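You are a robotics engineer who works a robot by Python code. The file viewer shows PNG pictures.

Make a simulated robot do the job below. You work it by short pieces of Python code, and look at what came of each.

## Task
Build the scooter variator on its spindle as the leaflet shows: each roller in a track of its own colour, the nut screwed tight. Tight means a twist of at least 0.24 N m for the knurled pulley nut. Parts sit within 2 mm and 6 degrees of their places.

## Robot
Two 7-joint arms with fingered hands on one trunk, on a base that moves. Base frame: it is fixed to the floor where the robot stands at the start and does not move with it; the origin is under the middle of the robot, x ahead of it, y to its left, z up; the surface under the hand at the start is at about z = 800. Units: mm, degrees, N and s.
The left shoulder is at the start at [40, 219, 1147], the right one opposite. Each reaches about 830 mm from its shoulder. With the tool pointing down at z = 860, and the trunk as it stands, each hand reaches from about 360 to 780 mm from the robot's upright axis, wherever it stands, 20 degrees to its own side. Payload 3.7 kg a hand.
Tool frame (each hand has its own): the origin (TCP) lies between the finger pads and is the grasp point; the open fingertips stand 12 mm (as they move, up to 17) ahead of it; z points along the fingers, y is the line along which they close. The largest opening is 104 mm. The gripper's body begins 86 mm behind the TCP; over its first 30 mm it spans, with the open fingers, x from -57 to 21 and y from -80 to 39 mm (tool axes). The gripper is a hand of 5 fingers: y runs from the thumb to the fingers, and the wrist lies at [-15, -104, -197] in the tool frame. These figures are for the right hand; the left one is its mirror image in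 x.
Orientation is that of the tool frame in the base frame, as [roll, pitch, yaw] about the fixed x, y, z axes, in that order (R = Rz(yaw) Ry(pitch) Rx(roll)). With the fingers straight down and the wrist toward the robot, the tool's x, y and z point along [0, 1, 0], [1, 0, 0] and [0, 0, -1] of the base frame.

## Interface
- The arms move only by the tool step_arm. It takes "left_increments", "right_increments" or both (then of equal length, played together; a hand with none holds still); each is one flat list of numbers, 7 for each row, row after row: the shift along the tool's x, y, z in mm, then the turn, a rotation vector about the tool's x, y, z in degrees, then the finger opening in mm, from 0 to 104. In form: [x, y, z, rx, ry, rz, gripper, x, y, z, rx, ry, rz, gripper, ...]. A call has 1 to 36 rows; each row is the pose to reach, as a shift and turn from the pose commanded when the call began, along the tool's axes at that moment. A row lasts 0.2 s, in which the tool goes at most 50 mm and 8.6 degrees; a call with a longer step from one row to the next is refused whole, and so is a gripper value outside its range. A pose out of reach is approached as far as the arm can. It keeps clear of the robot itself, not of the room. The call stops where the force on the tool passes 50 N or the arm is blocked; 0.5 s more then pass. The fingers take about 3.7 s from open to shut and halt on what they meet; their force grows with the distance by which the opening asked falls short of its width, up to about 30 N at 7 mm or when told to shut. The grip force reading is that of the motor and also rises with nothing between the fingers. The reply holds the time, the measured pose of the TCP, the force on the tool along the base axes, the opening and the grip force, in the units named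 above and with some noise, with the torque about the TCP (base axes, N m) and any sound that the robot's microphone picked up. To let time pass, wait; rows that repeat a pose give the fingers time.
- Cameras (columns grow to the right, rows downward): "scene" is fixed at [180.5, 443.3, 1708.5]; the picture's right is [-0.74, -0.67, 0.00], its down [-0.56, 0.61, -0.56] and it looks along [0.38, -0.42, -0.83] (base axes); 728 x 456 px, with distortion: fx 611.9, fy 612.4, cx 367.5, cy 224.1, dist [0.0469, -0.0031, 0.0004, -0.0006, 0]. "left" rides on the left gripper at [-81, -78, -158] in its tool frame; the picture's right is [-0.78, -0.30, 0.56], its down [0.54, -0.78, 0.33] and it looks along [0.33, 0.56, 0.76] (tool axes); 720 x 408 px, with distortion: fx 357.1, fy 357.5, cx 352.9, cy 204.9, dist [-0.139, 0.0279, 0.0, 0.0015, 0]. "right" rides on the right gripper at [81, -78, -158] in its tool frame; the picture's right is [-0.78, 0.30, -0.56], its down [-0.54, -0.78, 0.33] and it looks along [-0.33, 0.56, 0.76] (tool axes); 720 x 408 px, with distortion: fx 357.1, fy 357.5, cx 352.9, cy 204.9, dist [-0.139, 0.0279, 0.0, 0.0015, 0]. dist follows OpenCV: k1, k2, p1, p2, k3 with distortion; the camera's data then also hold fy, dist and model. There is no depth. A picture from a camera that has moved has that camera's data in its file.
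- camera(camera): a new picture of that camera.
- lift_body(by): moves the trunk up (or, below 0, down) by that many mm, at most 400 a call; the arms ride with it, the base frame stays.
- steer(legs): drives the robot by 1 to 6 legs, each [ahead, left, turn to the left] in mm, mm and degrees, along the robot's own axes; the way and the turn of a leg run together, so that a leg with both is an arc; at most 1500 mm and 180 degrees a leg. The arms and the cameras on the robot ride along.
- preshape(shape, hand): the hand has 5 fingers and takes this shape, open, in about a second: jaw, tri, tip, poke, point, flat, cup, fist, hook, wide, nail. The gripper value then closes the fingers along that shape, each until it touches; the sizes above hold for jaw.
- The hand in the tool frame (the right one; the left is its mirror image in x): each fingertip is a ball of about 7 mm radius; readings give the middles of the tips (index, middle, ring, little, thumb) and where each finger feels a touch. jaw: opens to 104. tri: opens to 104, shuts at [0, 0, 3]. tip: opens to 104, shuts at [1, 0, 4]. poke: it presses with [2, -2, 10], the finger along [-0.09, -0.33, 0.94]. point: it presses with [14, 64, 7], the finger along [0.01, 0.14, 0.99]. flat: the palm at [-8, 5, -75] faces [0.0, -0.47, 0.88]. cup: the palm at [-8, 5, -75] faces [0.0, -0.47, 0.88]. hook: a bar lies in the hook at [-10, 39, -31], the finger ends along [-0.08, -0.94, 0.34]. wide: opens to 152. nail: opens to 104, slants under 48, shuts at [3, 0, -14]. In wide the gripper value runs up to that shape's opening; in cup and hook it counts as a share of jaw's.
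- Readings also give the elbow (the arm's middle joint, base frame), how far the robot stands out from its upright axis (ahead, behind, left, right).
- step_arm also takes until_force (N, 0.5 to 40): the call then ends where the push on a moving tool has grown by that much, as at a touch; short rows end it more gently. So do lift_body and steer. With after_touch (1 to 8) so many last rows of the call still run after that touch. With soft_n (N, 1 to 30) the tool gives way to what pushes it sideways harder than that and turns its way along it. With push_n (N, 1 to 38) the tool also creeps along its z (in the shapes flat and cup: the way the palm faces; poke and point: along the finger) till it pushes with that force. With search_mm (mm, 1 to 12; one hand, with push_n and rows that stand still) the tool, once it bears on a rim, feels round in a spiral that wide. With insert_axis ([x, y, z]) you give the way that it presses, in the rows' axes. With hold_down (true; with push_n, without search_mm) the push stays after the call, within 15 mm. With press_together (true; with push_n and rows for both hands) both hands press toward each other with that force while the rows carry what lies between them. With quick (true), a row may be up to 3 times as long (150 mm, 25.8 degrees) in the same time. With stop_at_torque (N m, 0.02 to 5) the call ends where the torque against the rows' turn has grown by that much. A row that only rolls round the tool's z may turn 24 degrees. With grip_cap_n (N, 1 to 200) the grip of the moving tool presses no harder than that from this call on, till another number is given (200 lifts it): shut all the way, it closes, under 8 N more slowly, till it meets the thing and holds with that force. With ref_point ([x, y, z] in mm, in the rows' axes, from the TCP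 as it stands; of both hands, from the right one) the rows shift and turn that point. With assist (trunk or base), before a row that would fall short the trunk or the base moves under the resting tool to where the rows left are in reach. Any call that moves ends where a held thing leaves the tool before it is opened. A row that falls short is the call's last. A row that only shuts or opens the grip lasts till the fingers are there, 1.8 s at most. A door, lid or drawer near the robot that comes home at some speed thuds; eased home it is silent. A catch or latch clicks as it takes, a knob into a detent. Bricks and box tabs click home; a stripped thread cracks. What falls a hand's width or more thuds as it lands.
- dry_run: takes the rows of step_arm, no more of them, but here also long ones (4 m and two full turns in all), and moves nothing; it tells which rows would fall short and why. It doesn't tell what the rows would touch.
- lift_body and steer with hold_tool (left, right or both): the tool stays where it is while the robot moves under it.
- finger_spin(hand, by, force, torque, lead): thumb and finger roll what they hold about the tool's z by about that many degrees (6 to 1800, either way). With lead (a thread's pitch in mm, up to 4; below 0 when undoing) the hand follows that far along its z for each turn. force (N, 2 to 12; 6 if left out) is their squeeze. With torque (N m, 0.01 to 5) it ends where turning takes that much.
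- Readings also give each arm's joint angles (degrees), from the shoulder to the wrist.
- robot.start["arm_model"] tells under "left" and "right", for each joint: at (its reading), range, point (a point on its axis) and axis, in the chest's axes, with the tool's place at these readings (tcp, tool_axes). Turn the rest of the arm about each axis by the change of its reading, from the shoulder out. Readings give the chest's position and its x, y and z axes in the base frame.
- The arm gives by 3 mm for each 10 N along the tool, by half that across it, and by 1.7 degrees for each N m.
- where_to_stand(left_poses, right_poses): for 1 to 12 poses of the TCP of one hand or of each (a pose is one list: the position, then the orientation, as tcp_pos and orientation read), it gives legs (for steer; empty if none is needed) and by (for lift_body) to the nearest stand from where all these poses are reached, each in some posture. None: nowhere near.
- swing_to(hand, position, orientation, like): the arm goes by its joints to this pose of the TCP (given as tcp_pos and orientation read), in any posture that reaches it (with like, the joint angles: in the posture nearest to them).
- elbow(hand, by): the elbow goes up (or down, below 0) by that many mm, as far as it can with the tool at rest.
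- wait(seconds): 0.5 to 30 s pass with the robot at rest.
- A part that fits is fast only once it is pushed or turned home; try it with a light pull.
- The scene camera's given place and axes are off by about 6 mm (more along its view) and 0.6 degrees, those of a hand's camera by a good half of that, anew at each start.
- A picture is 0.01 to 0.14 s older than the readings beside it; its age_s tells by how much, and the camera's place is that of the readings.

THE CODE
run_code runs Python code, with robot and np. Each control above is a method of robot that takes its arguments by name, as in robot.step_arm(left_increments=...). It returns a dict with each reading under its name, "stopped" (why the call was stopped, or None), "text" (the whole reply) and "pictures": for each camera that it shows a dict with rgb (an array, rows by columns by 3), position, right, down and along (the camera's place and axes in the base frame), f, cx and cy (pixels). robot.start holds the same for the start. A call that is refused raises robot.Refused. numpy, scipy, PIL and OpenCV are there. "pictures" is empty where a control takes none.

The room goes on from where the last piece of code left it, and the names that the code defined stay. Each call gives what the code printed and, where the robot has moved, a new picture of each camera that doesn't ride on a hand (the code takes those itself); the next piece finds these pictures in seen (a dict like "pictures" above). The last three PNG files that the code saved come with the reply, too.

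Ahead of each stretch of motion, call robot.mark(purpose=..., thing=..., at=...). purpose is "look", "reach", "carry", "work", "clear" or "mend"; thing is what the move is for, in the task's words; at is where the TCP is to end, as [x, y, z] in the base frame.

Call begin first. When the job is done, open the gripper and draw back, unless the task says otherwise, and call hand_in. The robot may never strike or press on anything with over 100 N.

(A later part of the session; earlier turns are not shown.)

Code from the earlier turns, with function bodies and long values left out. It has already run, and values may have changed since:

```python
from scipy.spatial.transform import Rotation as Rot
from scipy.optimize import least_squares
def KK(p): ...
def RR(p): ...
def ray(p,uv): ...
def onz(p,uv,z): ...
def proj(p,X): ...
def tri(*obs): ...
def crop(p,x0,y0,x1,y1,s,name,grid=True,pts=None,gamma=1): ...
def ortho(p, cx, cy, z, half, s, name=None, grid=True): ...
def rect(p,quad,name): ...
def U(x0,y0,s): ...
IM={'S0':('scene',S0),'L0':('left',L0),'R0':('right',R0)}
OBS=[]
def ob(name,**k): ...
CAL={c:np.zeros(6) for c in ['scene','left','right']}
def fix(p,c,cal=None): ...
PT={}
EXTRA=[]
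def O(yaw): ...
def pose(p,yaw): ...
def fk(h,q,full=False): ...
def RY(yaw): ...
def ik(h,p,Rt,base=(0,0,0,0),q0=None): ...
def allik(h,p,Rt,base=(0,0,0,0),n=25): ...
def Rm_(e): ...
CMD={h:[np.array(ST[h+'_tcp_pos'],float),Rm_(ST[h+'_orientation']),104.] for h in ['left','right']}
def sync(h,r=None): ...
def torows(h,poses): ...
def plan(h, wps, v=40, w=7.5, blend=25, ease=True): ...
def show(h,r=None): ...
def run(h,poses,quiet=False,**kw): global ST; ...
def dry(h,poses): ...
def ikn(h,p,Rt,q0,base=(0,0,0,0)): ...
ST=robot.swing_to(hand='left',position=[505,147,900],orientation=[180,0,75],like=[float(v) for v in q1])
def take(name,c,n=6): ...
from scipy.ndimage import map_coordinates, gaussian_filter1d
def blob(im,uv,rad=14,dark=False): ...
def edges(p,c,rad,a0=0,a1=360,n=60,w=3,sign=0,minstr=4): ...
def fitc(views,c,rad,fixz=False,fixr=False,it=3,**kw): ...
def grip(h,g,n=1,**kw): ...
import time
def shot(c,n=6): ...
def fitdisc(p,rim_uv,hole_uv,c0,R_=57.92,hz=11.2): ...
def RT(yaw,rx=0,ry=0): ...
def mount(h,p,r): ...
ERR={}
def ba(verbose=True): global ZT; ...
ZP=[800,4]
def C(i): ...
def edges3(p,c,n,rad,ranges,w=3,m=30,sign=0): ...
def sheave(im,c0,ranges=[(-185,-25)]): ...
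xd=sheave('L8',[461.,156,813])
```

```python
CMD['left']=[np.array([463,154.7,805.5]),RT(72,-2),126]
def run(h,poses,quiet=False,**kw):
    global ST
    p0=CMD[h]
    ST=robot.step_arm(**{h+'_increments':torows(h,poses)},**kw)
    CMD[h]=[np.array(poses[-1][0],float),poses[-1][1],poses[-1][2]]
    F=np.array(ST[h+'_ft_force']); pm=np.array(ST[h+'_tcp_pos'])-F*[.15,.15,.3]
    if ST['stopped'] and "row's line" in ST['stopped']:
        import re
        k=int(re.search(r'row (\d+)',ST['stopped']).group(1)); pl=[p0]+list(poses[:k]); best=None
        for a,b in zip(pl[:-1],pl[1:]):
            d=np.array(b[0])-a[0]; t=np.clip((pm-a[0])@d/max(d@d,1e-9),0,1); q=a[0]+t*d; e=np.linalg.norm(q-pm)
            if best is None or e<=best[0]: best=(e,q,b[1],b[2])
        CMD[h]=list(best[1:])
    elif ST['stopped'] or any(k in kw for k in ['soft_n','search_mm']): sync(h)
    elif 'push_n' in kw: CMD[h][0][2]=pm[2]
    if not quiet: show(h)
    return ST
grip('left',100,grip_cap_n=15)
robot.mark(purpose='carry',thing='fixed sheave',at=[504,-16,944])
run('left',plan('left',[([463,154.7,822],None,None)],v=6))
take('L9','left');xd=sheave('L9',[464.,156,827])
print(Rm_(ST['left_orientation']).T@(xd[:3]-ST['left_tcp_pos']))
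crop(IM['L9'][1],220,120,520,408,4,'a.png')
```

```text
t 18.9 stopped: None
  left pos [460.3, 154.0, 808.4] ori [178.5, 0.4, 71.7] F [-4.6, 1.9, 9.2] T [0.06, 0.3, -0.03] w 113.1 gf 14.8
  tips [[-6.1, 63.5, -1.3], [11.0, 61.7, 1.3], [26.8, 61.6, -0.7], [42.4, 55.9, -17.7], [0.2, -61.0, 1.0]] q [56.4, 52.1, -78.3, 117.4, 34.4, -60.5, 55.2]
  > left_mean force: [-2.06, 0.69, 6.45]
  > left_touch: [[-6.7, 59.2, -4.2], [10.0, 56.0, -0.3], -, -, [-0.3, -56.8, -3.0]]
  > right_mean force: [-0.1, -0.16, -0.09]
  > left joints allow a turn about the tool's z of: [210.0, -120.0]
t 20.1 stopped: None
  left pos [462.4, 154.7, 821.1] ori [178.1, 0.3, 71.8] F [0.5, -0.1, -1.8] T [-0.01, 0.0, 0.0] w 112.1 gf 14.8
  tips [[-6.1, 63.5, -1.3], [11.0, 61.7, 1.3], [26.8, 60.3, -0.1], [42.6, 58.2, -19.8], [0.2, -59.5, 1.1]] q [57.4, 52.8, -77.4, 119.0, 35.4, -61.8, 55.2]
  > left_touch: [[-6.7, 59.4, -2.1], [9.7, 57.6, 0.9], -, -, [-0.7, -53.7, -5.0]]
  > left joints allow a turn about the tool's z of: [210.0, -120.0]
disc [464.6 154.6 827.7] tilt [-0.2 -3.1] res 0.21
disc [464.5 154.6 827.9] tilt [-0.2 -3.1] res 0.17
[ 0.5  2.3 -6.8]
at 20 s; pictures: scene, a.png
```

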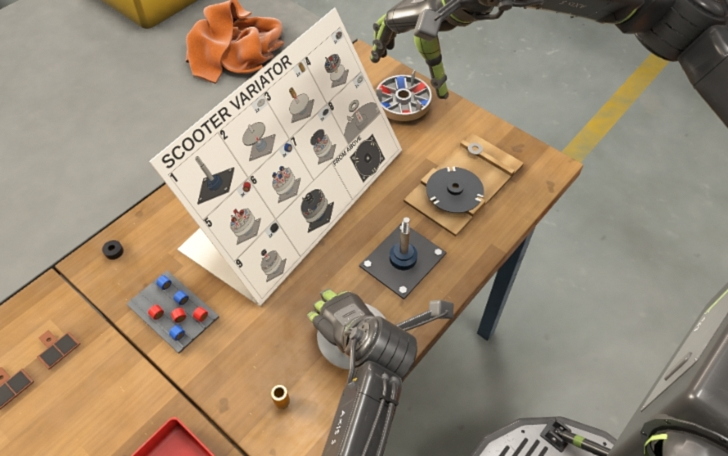

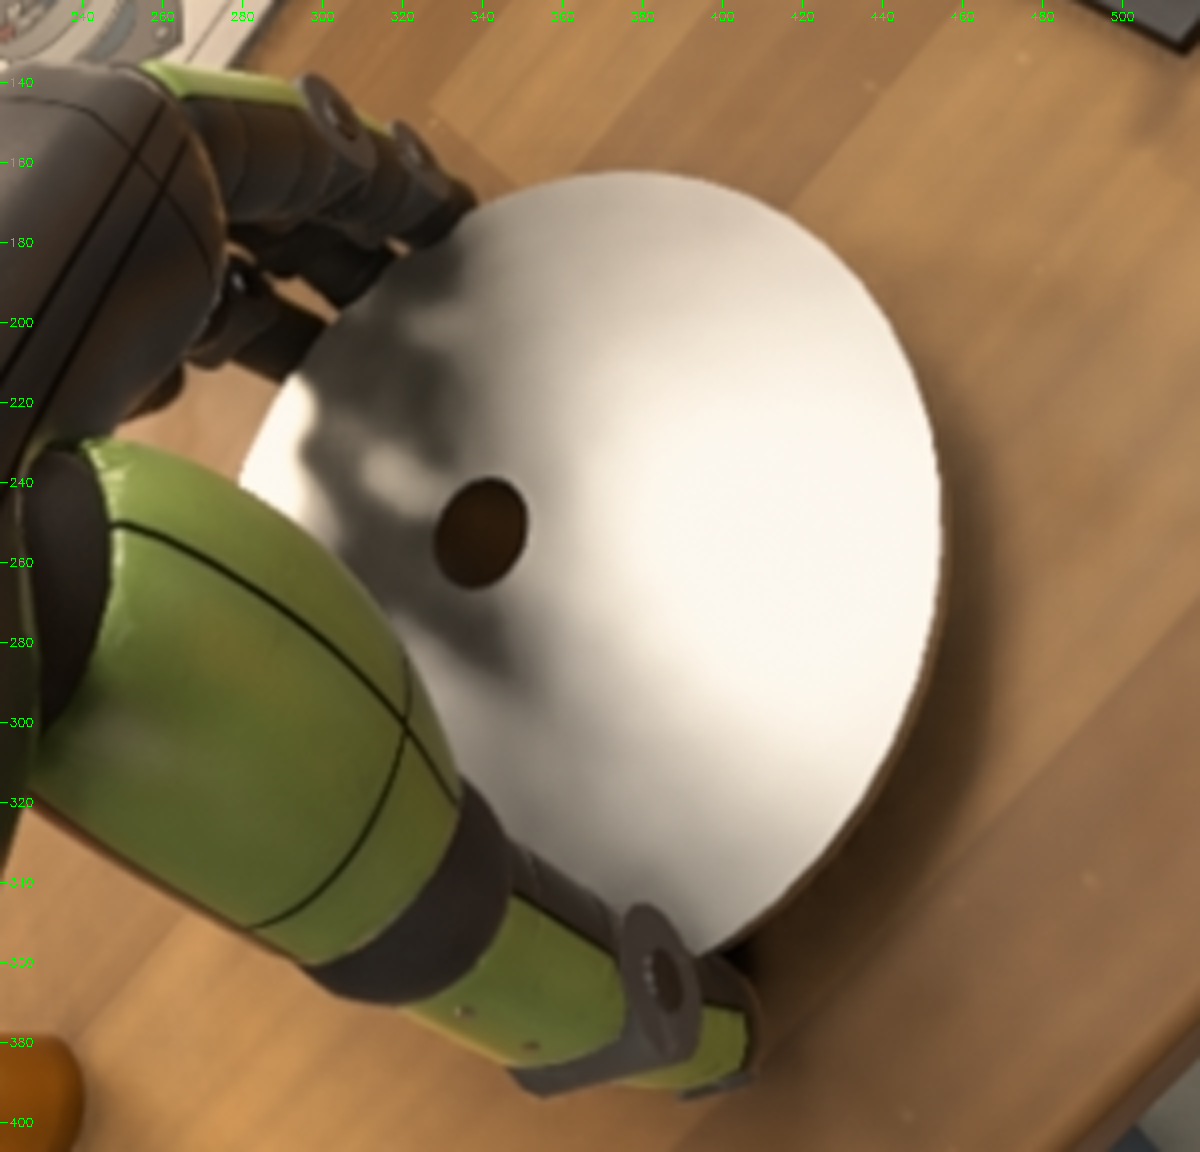

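```python
def rotw(rx,ry,rz=0): return Rot.from_rotvec(np.radians([rx,ry,rz])).as_matrix()
Rc=rotw(-2.5,0)@RT(72,-2)
run('left',plan('left',[([464,150,860],None,None),([478,95,944],Rc,None),([504,-15,939],None,None)],v=20,blend=30))
take('L10','left');xd=sheave('L10',[505.5,-15,944])
print(Rm_(ST['left_orientation']).T@(xd[:3]-ST['left_tcp_pos']))
crop(IM['L10'][1],180,40,720,408,3,'a.png')
crop(take('S10','scene'),330,160,490,310,6,'b.png')
crop(take('R10','right'),0,200,360,408,4,'c.png')
```

```text
t 24.2 stopped: None
  left pos [503.4, -15.4, 939.2] ori [177.1, 2.3, 71.8] F [0.4, 0.6, -2.0] T [0.03, 0.02, -0.01] w 101.9 gf 7.8
  tips [[-6.1, 63.5, -1.3], [10.5, 62.2, 2.2], [26.8, 59.0, 0.7], [42.0, 54.7, -18.1], [0.2, -59.5, 1.1]] q [74.5, 22.3, -74.7, 105.9, 44.3, -81.3, 61.9]
  > left_touch: [[-6.6, 59.7, -1.4], [9.3, 57.2, 1.0], -, -, [-0.2, -54.1, -4.9]]
  > left joints allow a turn about the tool's z of: [160.0, -100.0]
disc [509.7 -16.7 938.5] tilt [-2.6  1.9] res 0.2
disc [509.5 -16.7 938.7] tilt [-2.4  1.8] res 0.14
[0.7 6.2 0.8]
at 24 s; pictures: scene, a.png, b.png, c.png
```

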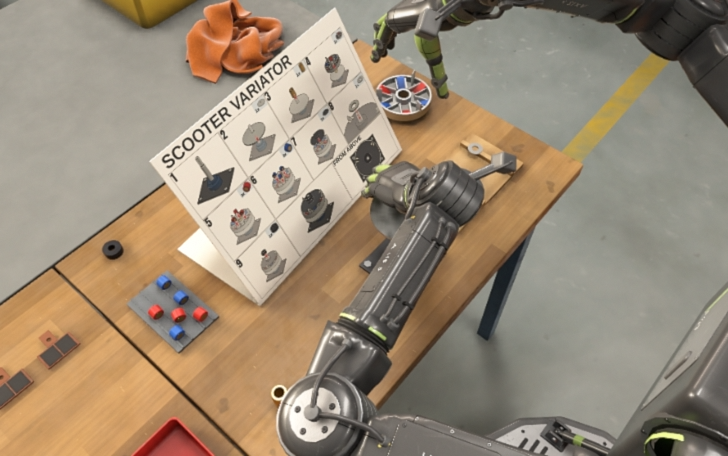

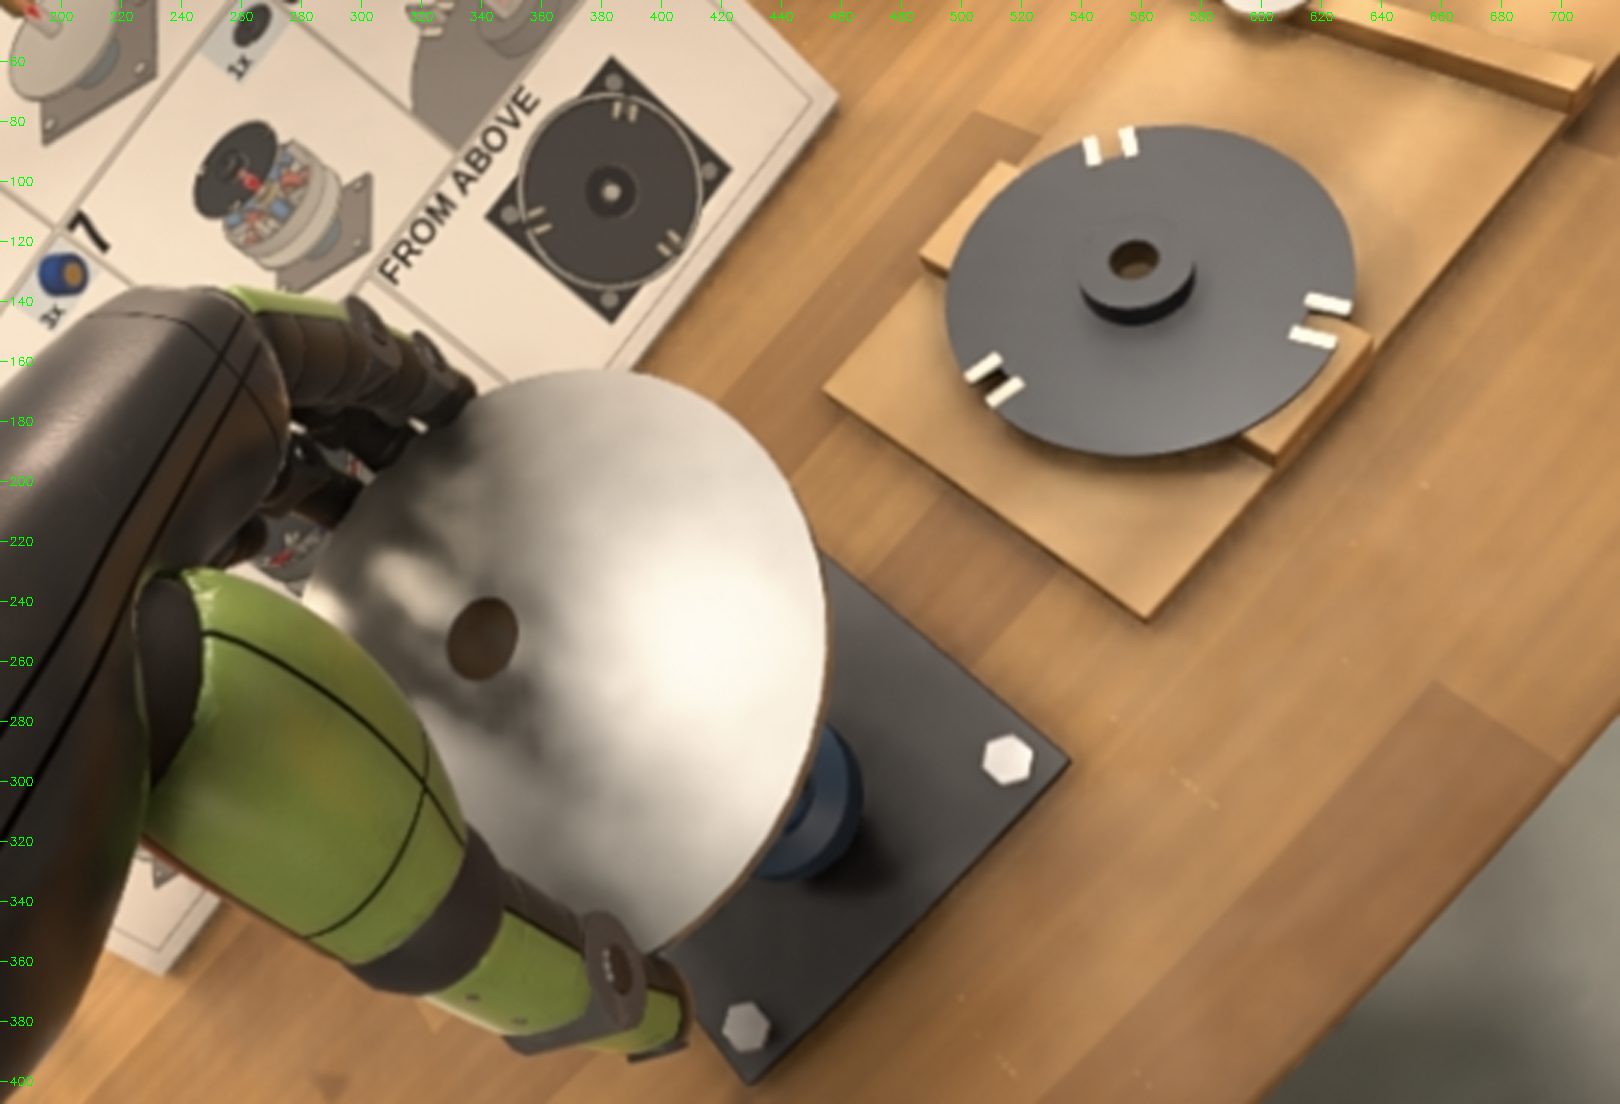

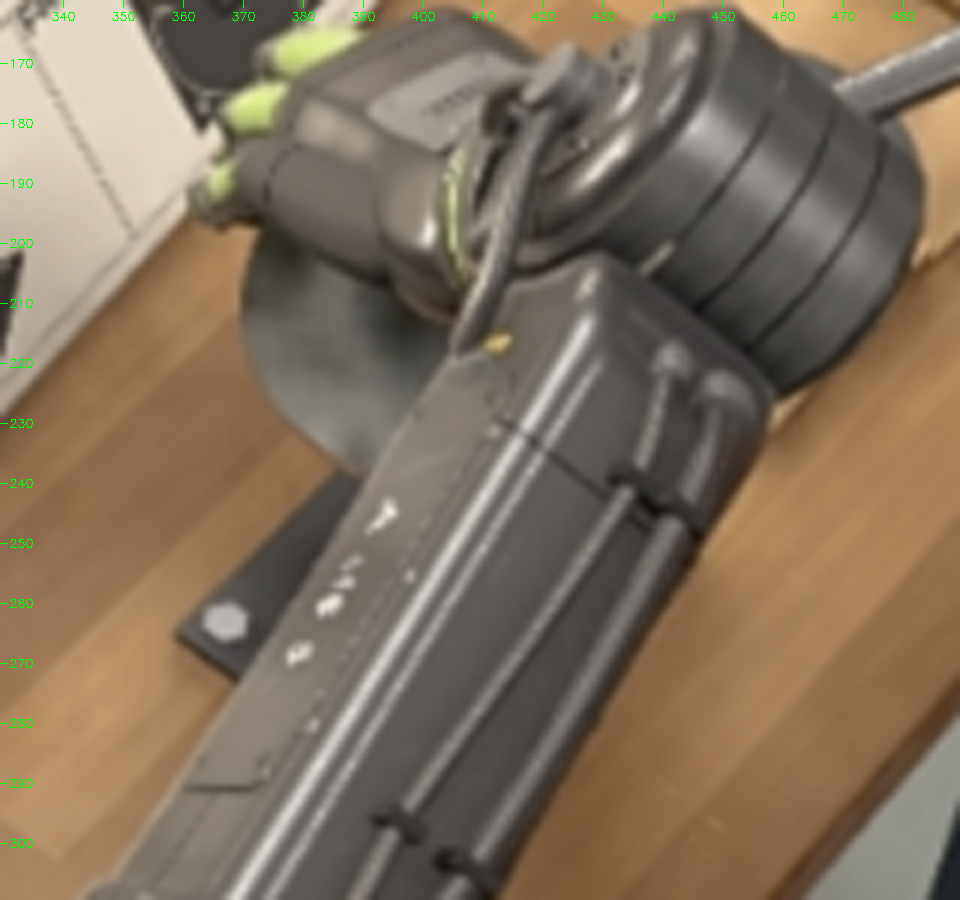

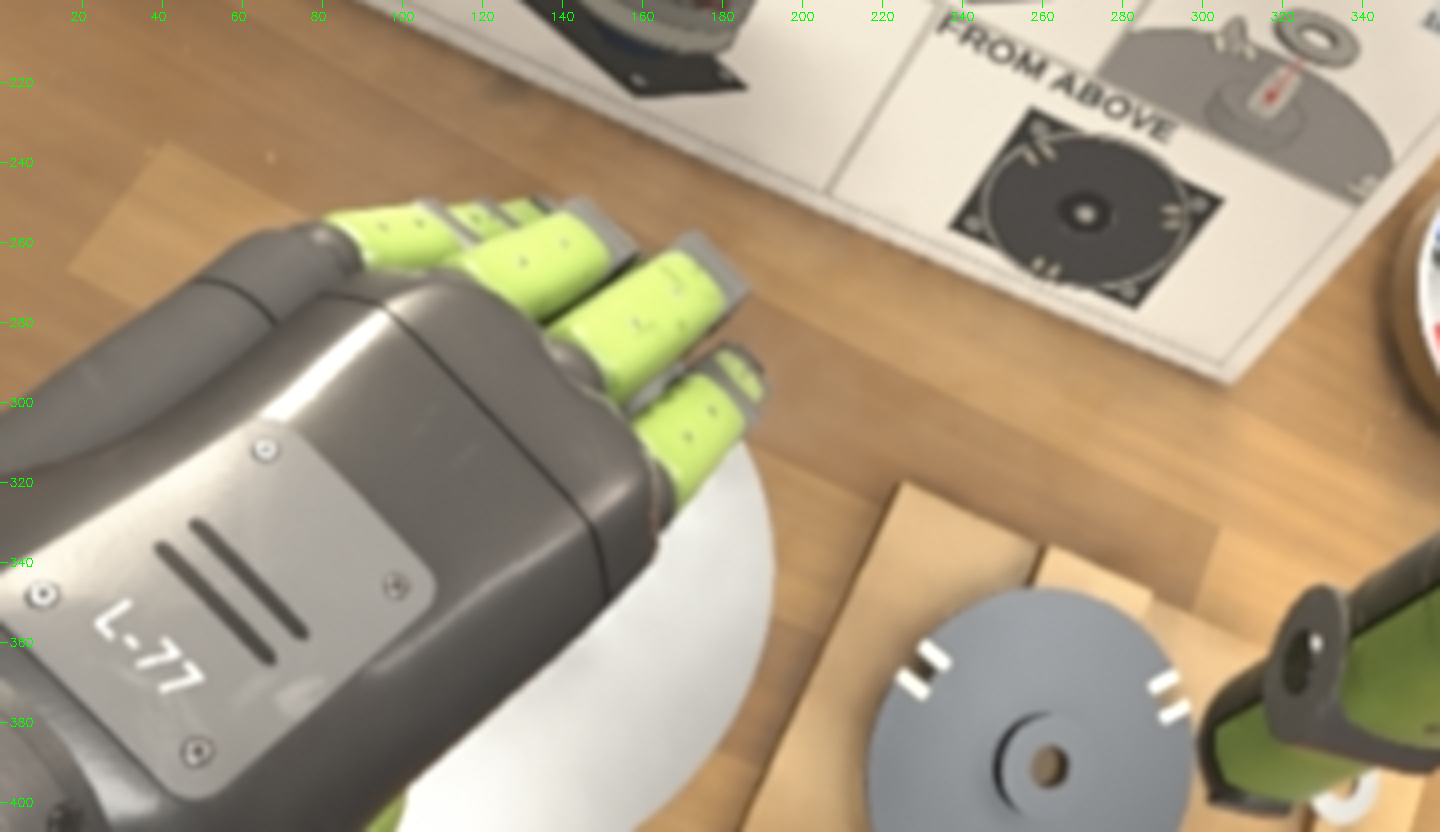

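```python
u=U(180,40,3);v=U(0,200,4)
ob('b2',L10=blob('L10',u(746,1027),11));ob('b3',L10=blob('L10',u(1008,760),12))
ob('plate',L10=u(1134,259),R10=v(1049,766));ob('board1',L10=u(823,386),R10=v(904,481));ob('t_c',L10=u(976,110),R10=v(1219,525));ob('t_s3',R10=v(270,156))
for n,a,b in [('g1',(983,367),(934,654)),('g2',(1004,391),(914,684)),('g3',(1092,150),(1164,682)),('g4',(1128,141),(1174,713))]:
    ob(n,L10=blob('L10',u(*a),8),R10=blob('R10',v(*b),6)); ob(n,R0=blob('R0',proj(C('R0'),PT[n]),6),S0=blob('S0',proj(C('S0'),PT[n]),5))
ob('leafR',L10=u(839,96),R10=v(1228,385))
t0=time.time();ba(['sp_top','seat','b1','sleeve','plate','g1','g2','g3','g4','hous']);print(time.time()-t0)
def mdisc(views,c0,R_,extra=None,ws=(4,2),tp=None):
    x=np.r_[c0,0,0.]
    for w in ws:
        n=np.r_[x[3:],1];n/=np.linalg.norm(n)
        E=[(C(i),edges3(C(i),x[:3],n,R_,rg,w,40,sg)) for i,rg,sg in views]
        def f(x):
            n=np.r_[x[3:],1];n/=np.linalg.norm(n); out=[]
            for p,e in E:
                d=ray(p,e); t=((x[:3]-p['position'])@n)/(d@n); out.append(np.linalg.norm(p['position']+d*t[:,None]-x[:3],axis=1)-R_)
            if extra: out.append(extra(x[:3],n))
            if tp: out.append(np.degrees(x[3:])*tp)
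            return np.concatenate(out)
        so=least_squares(f,x,loss='cauchy',f_scale=.3);x=so.x
    print('disc',x[:3],'tilt',np.degrees(x[3:]),'mad %.2f'%np.median(np.abs(so.fun)),[len(e) for p,e in E]); return x,E
hu=u(482,639)
xd,E=mdisc([('L10',[(-180,-25)],-1),('R10',[(-130,-65)],-1),('S10',[(20,100)],0)],[505.5,-15,944.],57.92,lambda c,n:np.tile((proj(C('L10'),c+11.2*n)-hu)*.5,5))
print(proj(C('L10'),xd[:3]+11.2*np.r_[xd[3:],1])-hu)
crop(IM['L10'][1],220,120,520,408,4,'a.png',pts=E[0][1])
```

```text
scene [5.88, -2.37, -1.13, -0.47, -0.16, -0.41] [2.25, 2.27, 2.43, 0.11, 0.11, 0.12]
left [-0.2, -0.12, -1.27, 0.05, -0.12, -0.37] [1.46, 1.45, 1.87, 0.11, 0.09, 0.11]
right [-2.56, -2.86, 1.02, -0.14, -0.14, 0.05] [1.51, 1.56, 1.87, 0.1, 0.08, 0.11]
table 799.5 2.0
b1 [544.8  33.1 807.7] [1.7 1.5 2. ]
g1 [ 543.5 -143.9  821. ] [1.8 1.6 2.1]
g2 [ 533.3 -141.3  821.1] [1.8 1.6 2.1]
g3 [ 564.8 -217.7  821.2] [1.9 1.8 2.2]
g4 [ 557.6 -224.7  821.6] [1.9 1.8 2.2]
hous [ 754.2 -310.1  827. ] [3.7 4.3 5.7]
plate [ 526.9 -187.9  830.6] [1.8 1.7 2.1]
seat [506.8 -16.9 829. ] [1.7 1.5 2. ]
sleeve [482.7 294.6 836.3] [1.8 1.6 2. ]
sp_top [506.9 -16.9 920.5] [1.7 1.5 1.9]
L1 [('c1', array([-0.7,  0.3]))]
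1.0473995208740234
disc [507.6 -17.9 943.4] tilt [0.3 0. ] mad 0.16 [31, 31, 40]
[-2.5 -0.2]
at 24 s; pictures: a.png
```

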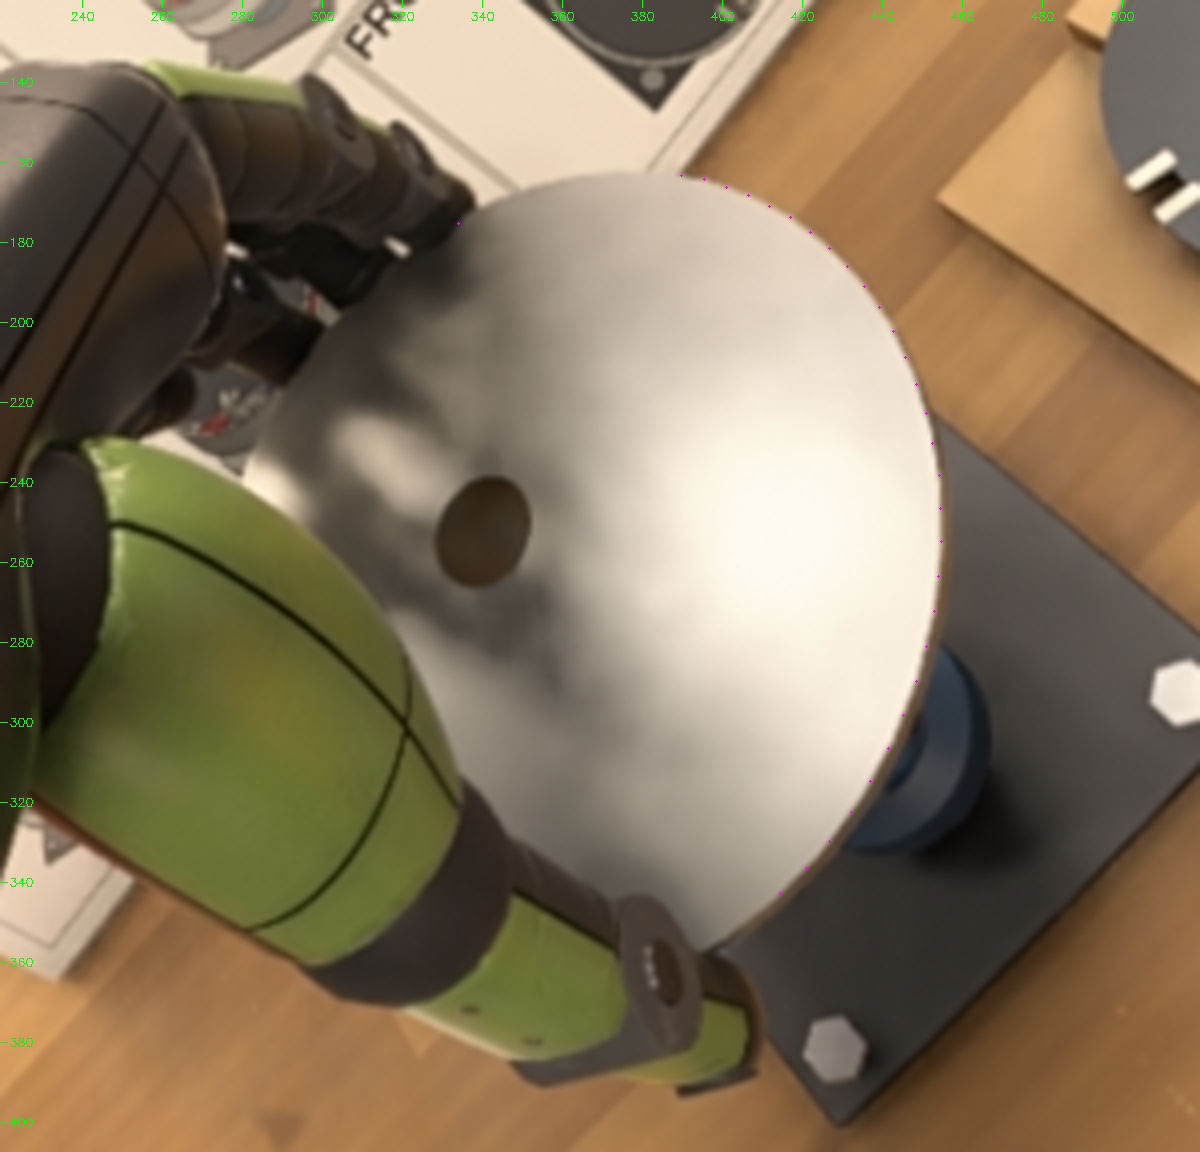

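```python
robot.mark(purpose='carry',thing='fixed sheave',at=[503,-14,850])
run('left',plan('left',[([503.3,-13.8,935],None,None),([503.3,-13.8,862],None,None)],v=5,blend=0,ease=False),until_force=3)
crop(take('L11','left'),180,40,720,408,3,'a.png')
crop(take('S11','scene'),330,160,490,310,6,'b.png')
```

```text
t 25.2 stopped: stopped in row 3 (left hand): the force on the tool changed by as much as was asked; the commanded pose now lies on the row's line, as far along as the tool got
  left pos [503.9, -12.6, 937.6] ori [177.0, 2.4, 71.9] F [2.4, -1.1, -0.7] T [0.0, -0.05, -0.02] w 98.7 gf 0.1
  tips [[-5.9, 58.1, 2.7], [11.1, 57.1, 4.9], [27.4, 58.8, -0.1], [41.3, 52.8, -17.4], [-0.6, -57.3, 2.0]] q [74.1, 22.7, -74.6, 106.2, 43.9, -81.1, 61.8]
  > left_touch: [[-6.8, 51.1, -0.9], -, -, -, -]
  > left joints allow a turn about the tool's z of: [160.0, -100.0]
  > stopped in row 3 (left hand): the force on the tool changed by as much as was asked; the commanded pose now lies on the row's line, as far along as the tool got
at 25 s; pictures: scene, a.png, b.png
```

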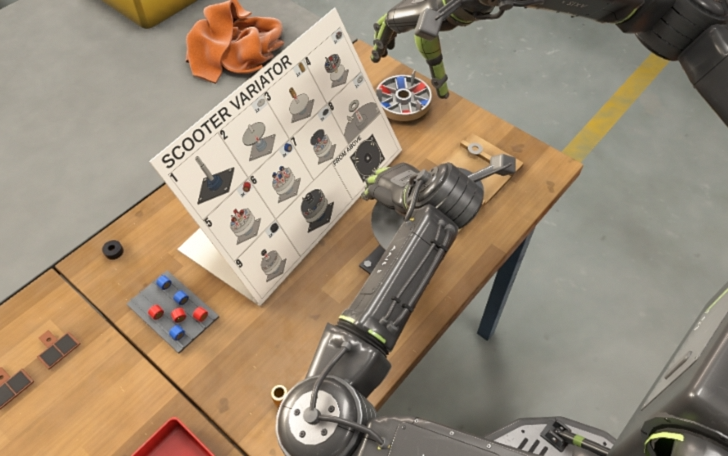

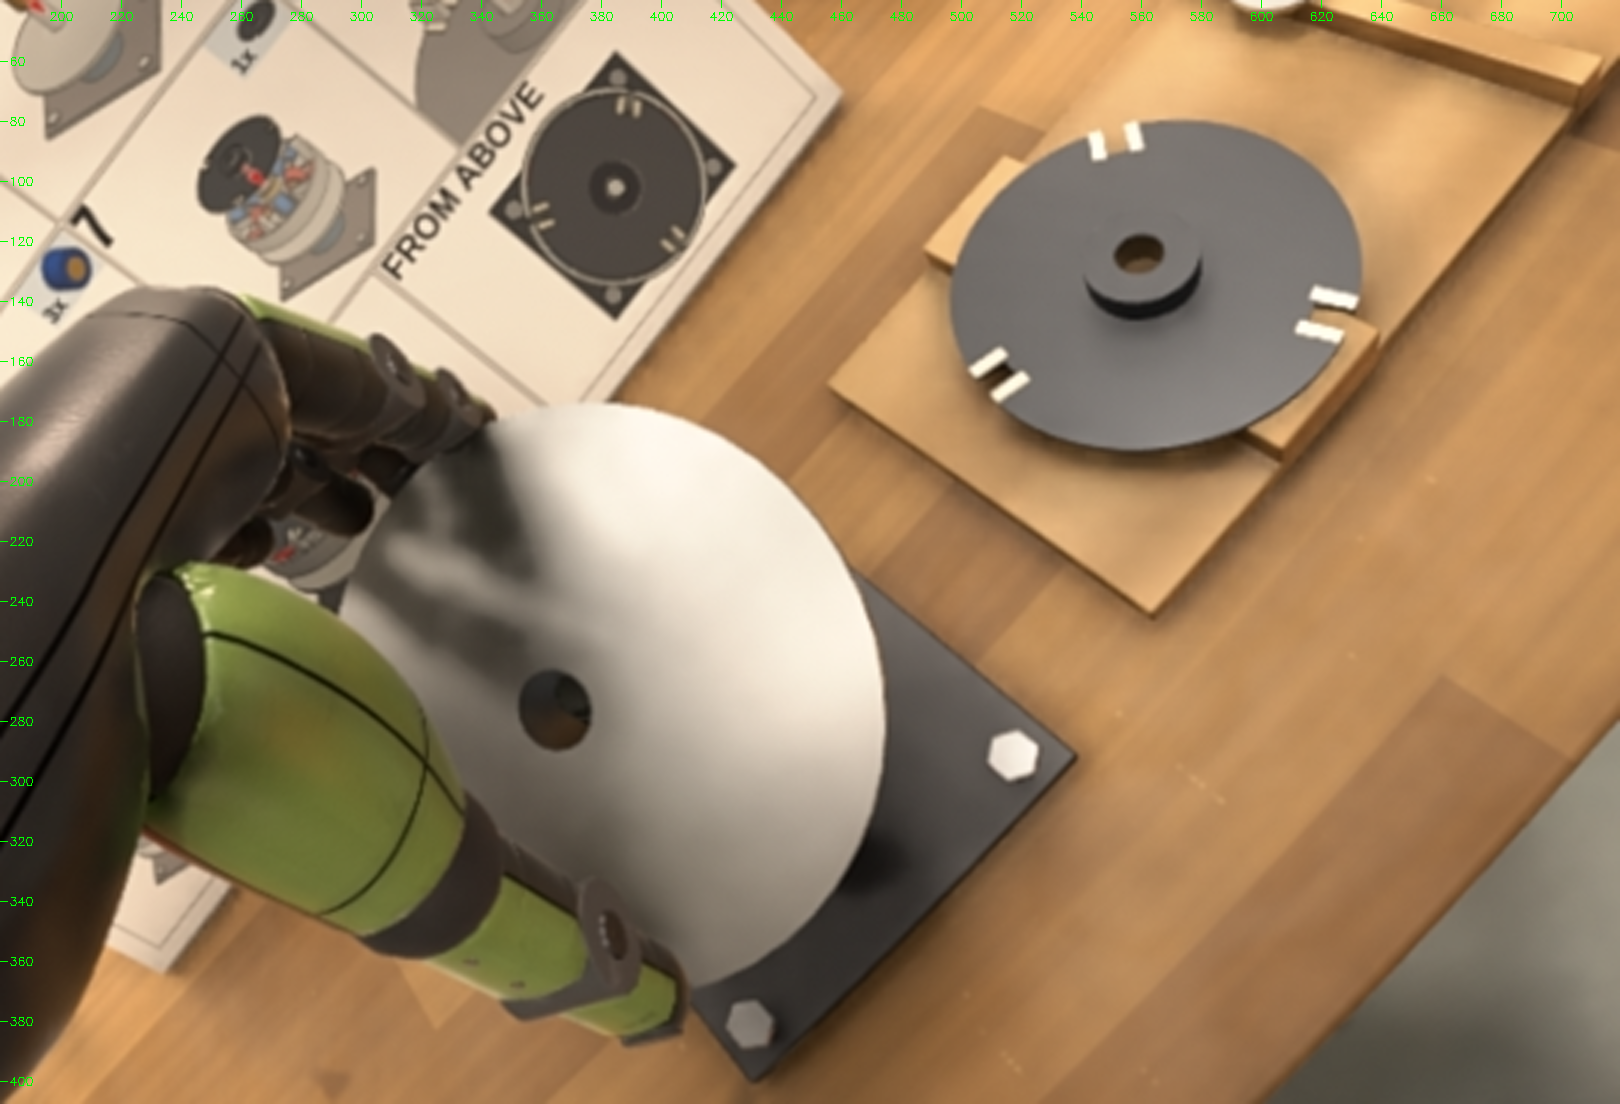

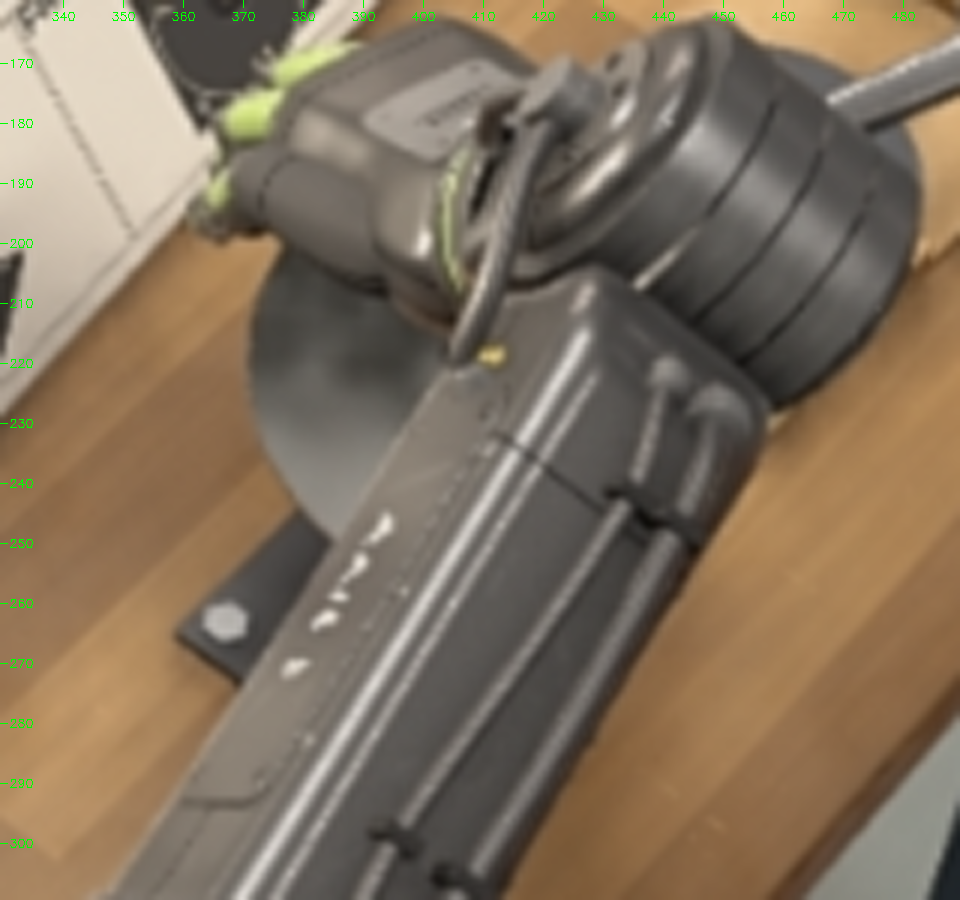

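```python
def loc(im,obs,verbose=True):
    # localise one picture on known landmarks
    c,p=IM[im]
    def f(e):
        q=fix(p,c,{c:CAL[c]+e}); d=np.concatenate([(proj(q,PT[n])-uv)/.3 for n,uv in obs.items()])
        return np.r_[d/(1+(d/3)**2)**.25,e/np.array([.8]*3+[.1]*3)]
    so=least_squares(f,np.zeros(6)); ERR[im]=so.x
    if verbose: print(im,'err',np.round(so.x,2).tolist(),'res',{n:np.round(proj(C(im),PT[n])-uv,1).tolist() for n,uv in obs.items()})
def auto(im,names,add=True):
    o={}
    for n in names:
        uv=proj(C(im),PT[n]); sc=IM[im][1]['f']/np.linalg.norm(PT[n]-C(im)['position'])
        H_,W_=IM[im][1]['rgb'].shape[:2]
        if not(8<uv[0]<W_-8 and 8<uv[1]<H_-8): continue
        b=blob(im,uv,int((10 if n[0]=='b' else 7)*sc)+1)
        if np.linalg.norm(b-uv)<5: o[n]=b
    if o: loc(im,o)
    if add:
        for n in o:
            if np.abs(proj(C(im),PT[n])-o[n]).max()<1: ob(n,**{im:o[n]})
take('R11','right')
auto('L11',['b2','b3','g1','g2','g3','g4']);auto('R11',['g1','g2','g3','g4'],False)
xd=fitdisc(C('L11'),[u(*v) for v in [(340,610),(362,545),(395,490),(500,419),(600,403),(700,428),(790,490),(850,570),(884,680),(878,800),(840,885),(780,945),(700,986)]],u(556,710),[505,-17,925],hz=10.8)
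n=np.r_[xd[3:],1];n/=np.linalg.norm(n);print('bore top',xd[:3]+10.8*n,'bottom',xd[:3]-13.5*n)
crop(IM['L11'][1],330,240,400,310,12,'a.png',gamma=.5,pts=[proj(C('L11'),PT['sp_top']+[5*np.cos(a),5*np.sin(a),0]) for a in np.arange(0,6.3,.3)])
crop(IM['R11'][1],0,200,360,408,4,'c.png')
```

```text
L11 err [0.59, -0.2, -0.05, -0.04, -0.07, -0.1] res {'b2': [-0.1, -0.0], 'b3': [-0.1, -0.0], 'g1': [0.1, -0.1], 'g2': [0.1, 0.0], 'g3': [-0.0, 0.0], 'g4': [0.1, 0.1]}
R11 err [-0.55, -0.14, 0.06, -0.01, 0.06, -0.05] res {'g1': [0.1, 0.0], 'g2': [0.0, -0.1], 'g3': [-0.2, 0.1], 'g4': [0.0, -0.0]}
disc [504.2 -14.9 920.3] tilt [-23.9  13. ] res 0.17
bore top [500.1 -12.7 930. ] bottom [509.2 -17.7 908.1]
at 25 s; pictures: a.png, c.png
```

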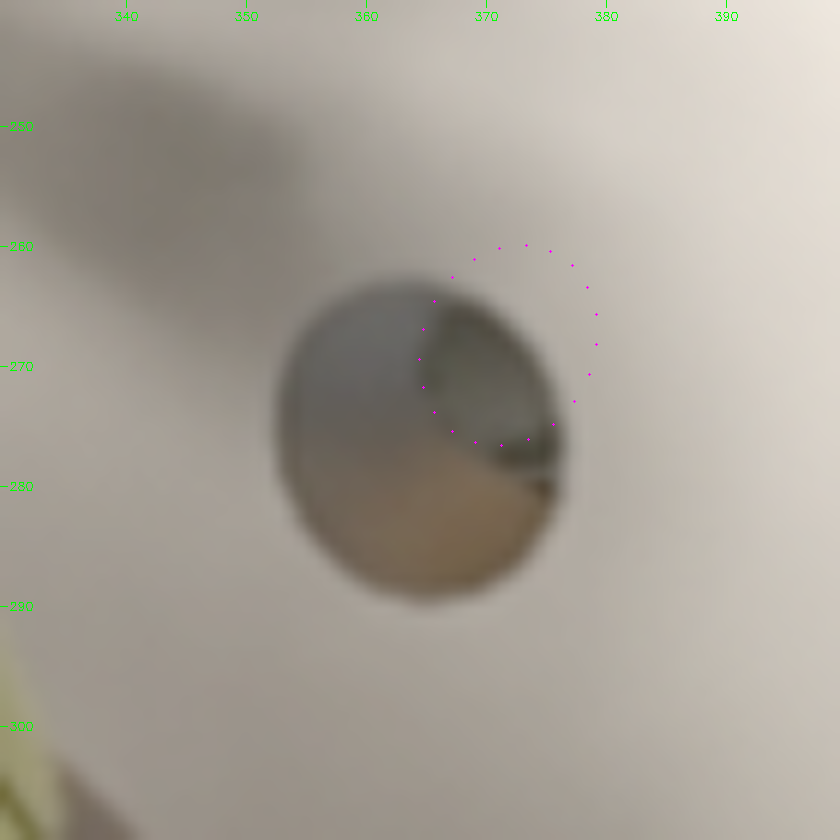

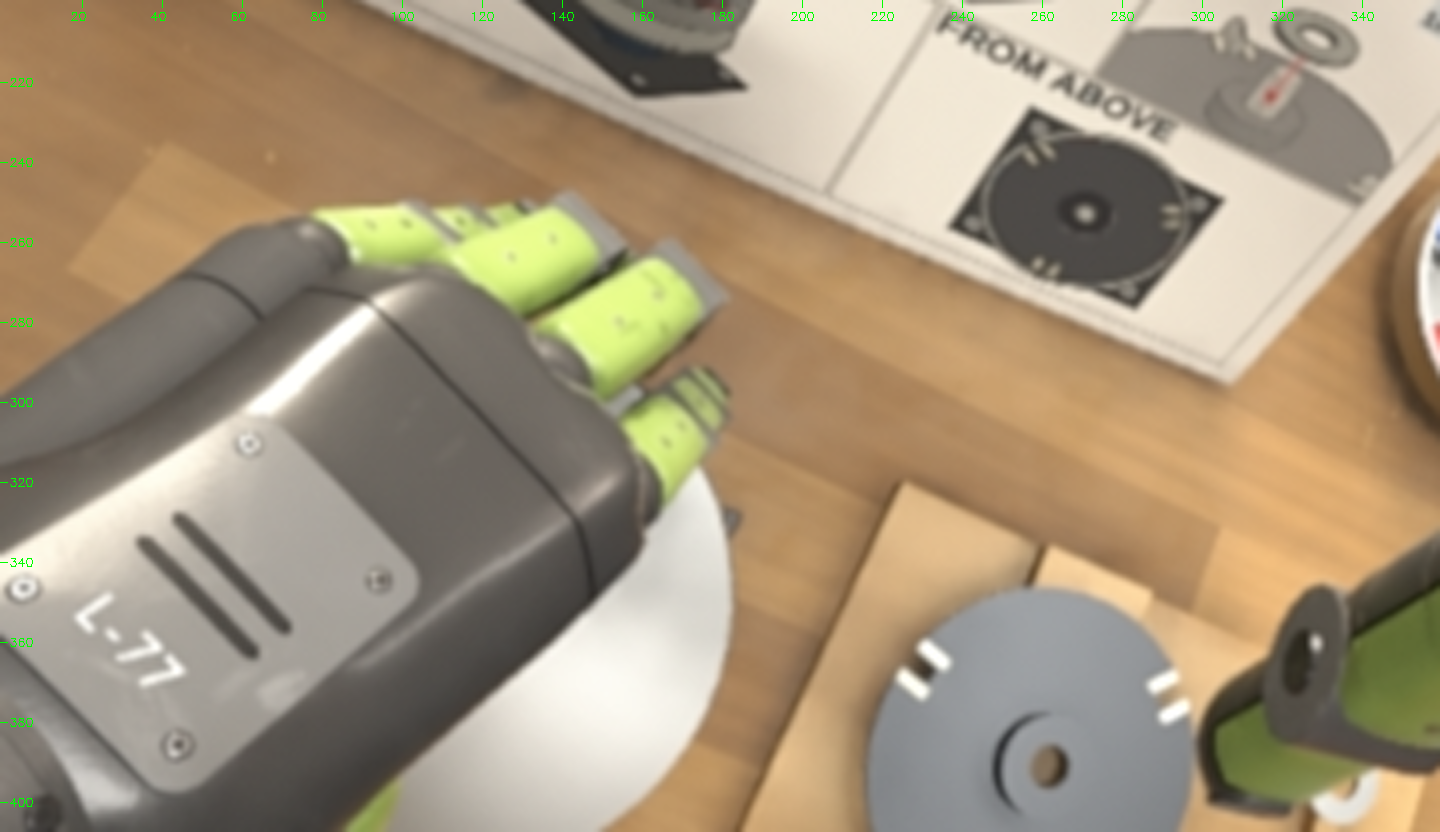

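```python
print(CMD['left'][0])
robot.mark(purpose='mend',thing='fixed sheave',at=[505,-14,908])
run('left',plan('left',[([504.5,-14.2,922],None,114),([505,-14.5,908],None,116)],v=3,blend=0,ease=False),until_force=6)
crop(take('L12','left'),180,40,720,408,3,'a.png')
crop(take('S12','scene'),330,160,490,310,6,'b.png')
```

```text
[503.7 -14.5 937.2]
t 27.5 stopped: None
  left pos [503.9, -14.4, 908.4] ori [177.1, 2.3, 71.9] F [0.3, 0.0, -0.2] T [0.01, -0.06, 0.03] w 114.0 gf 0.1
  tips [[-6.3, 63.8, -1.4], [10.9, 65.2, 1.3], [27.8, 64.9, -2.5], [42.6, 62.7, -23.0], [0.2, -65.4, -0.6]] q [71.0, 22.7, -76.3, 105.3, 40.6, -78.6, 62.2]
  > left joints allow a turn about the tool's z of: [160.0, -100.0]
at 28 s; pictures: scene, a.png, b.png
```

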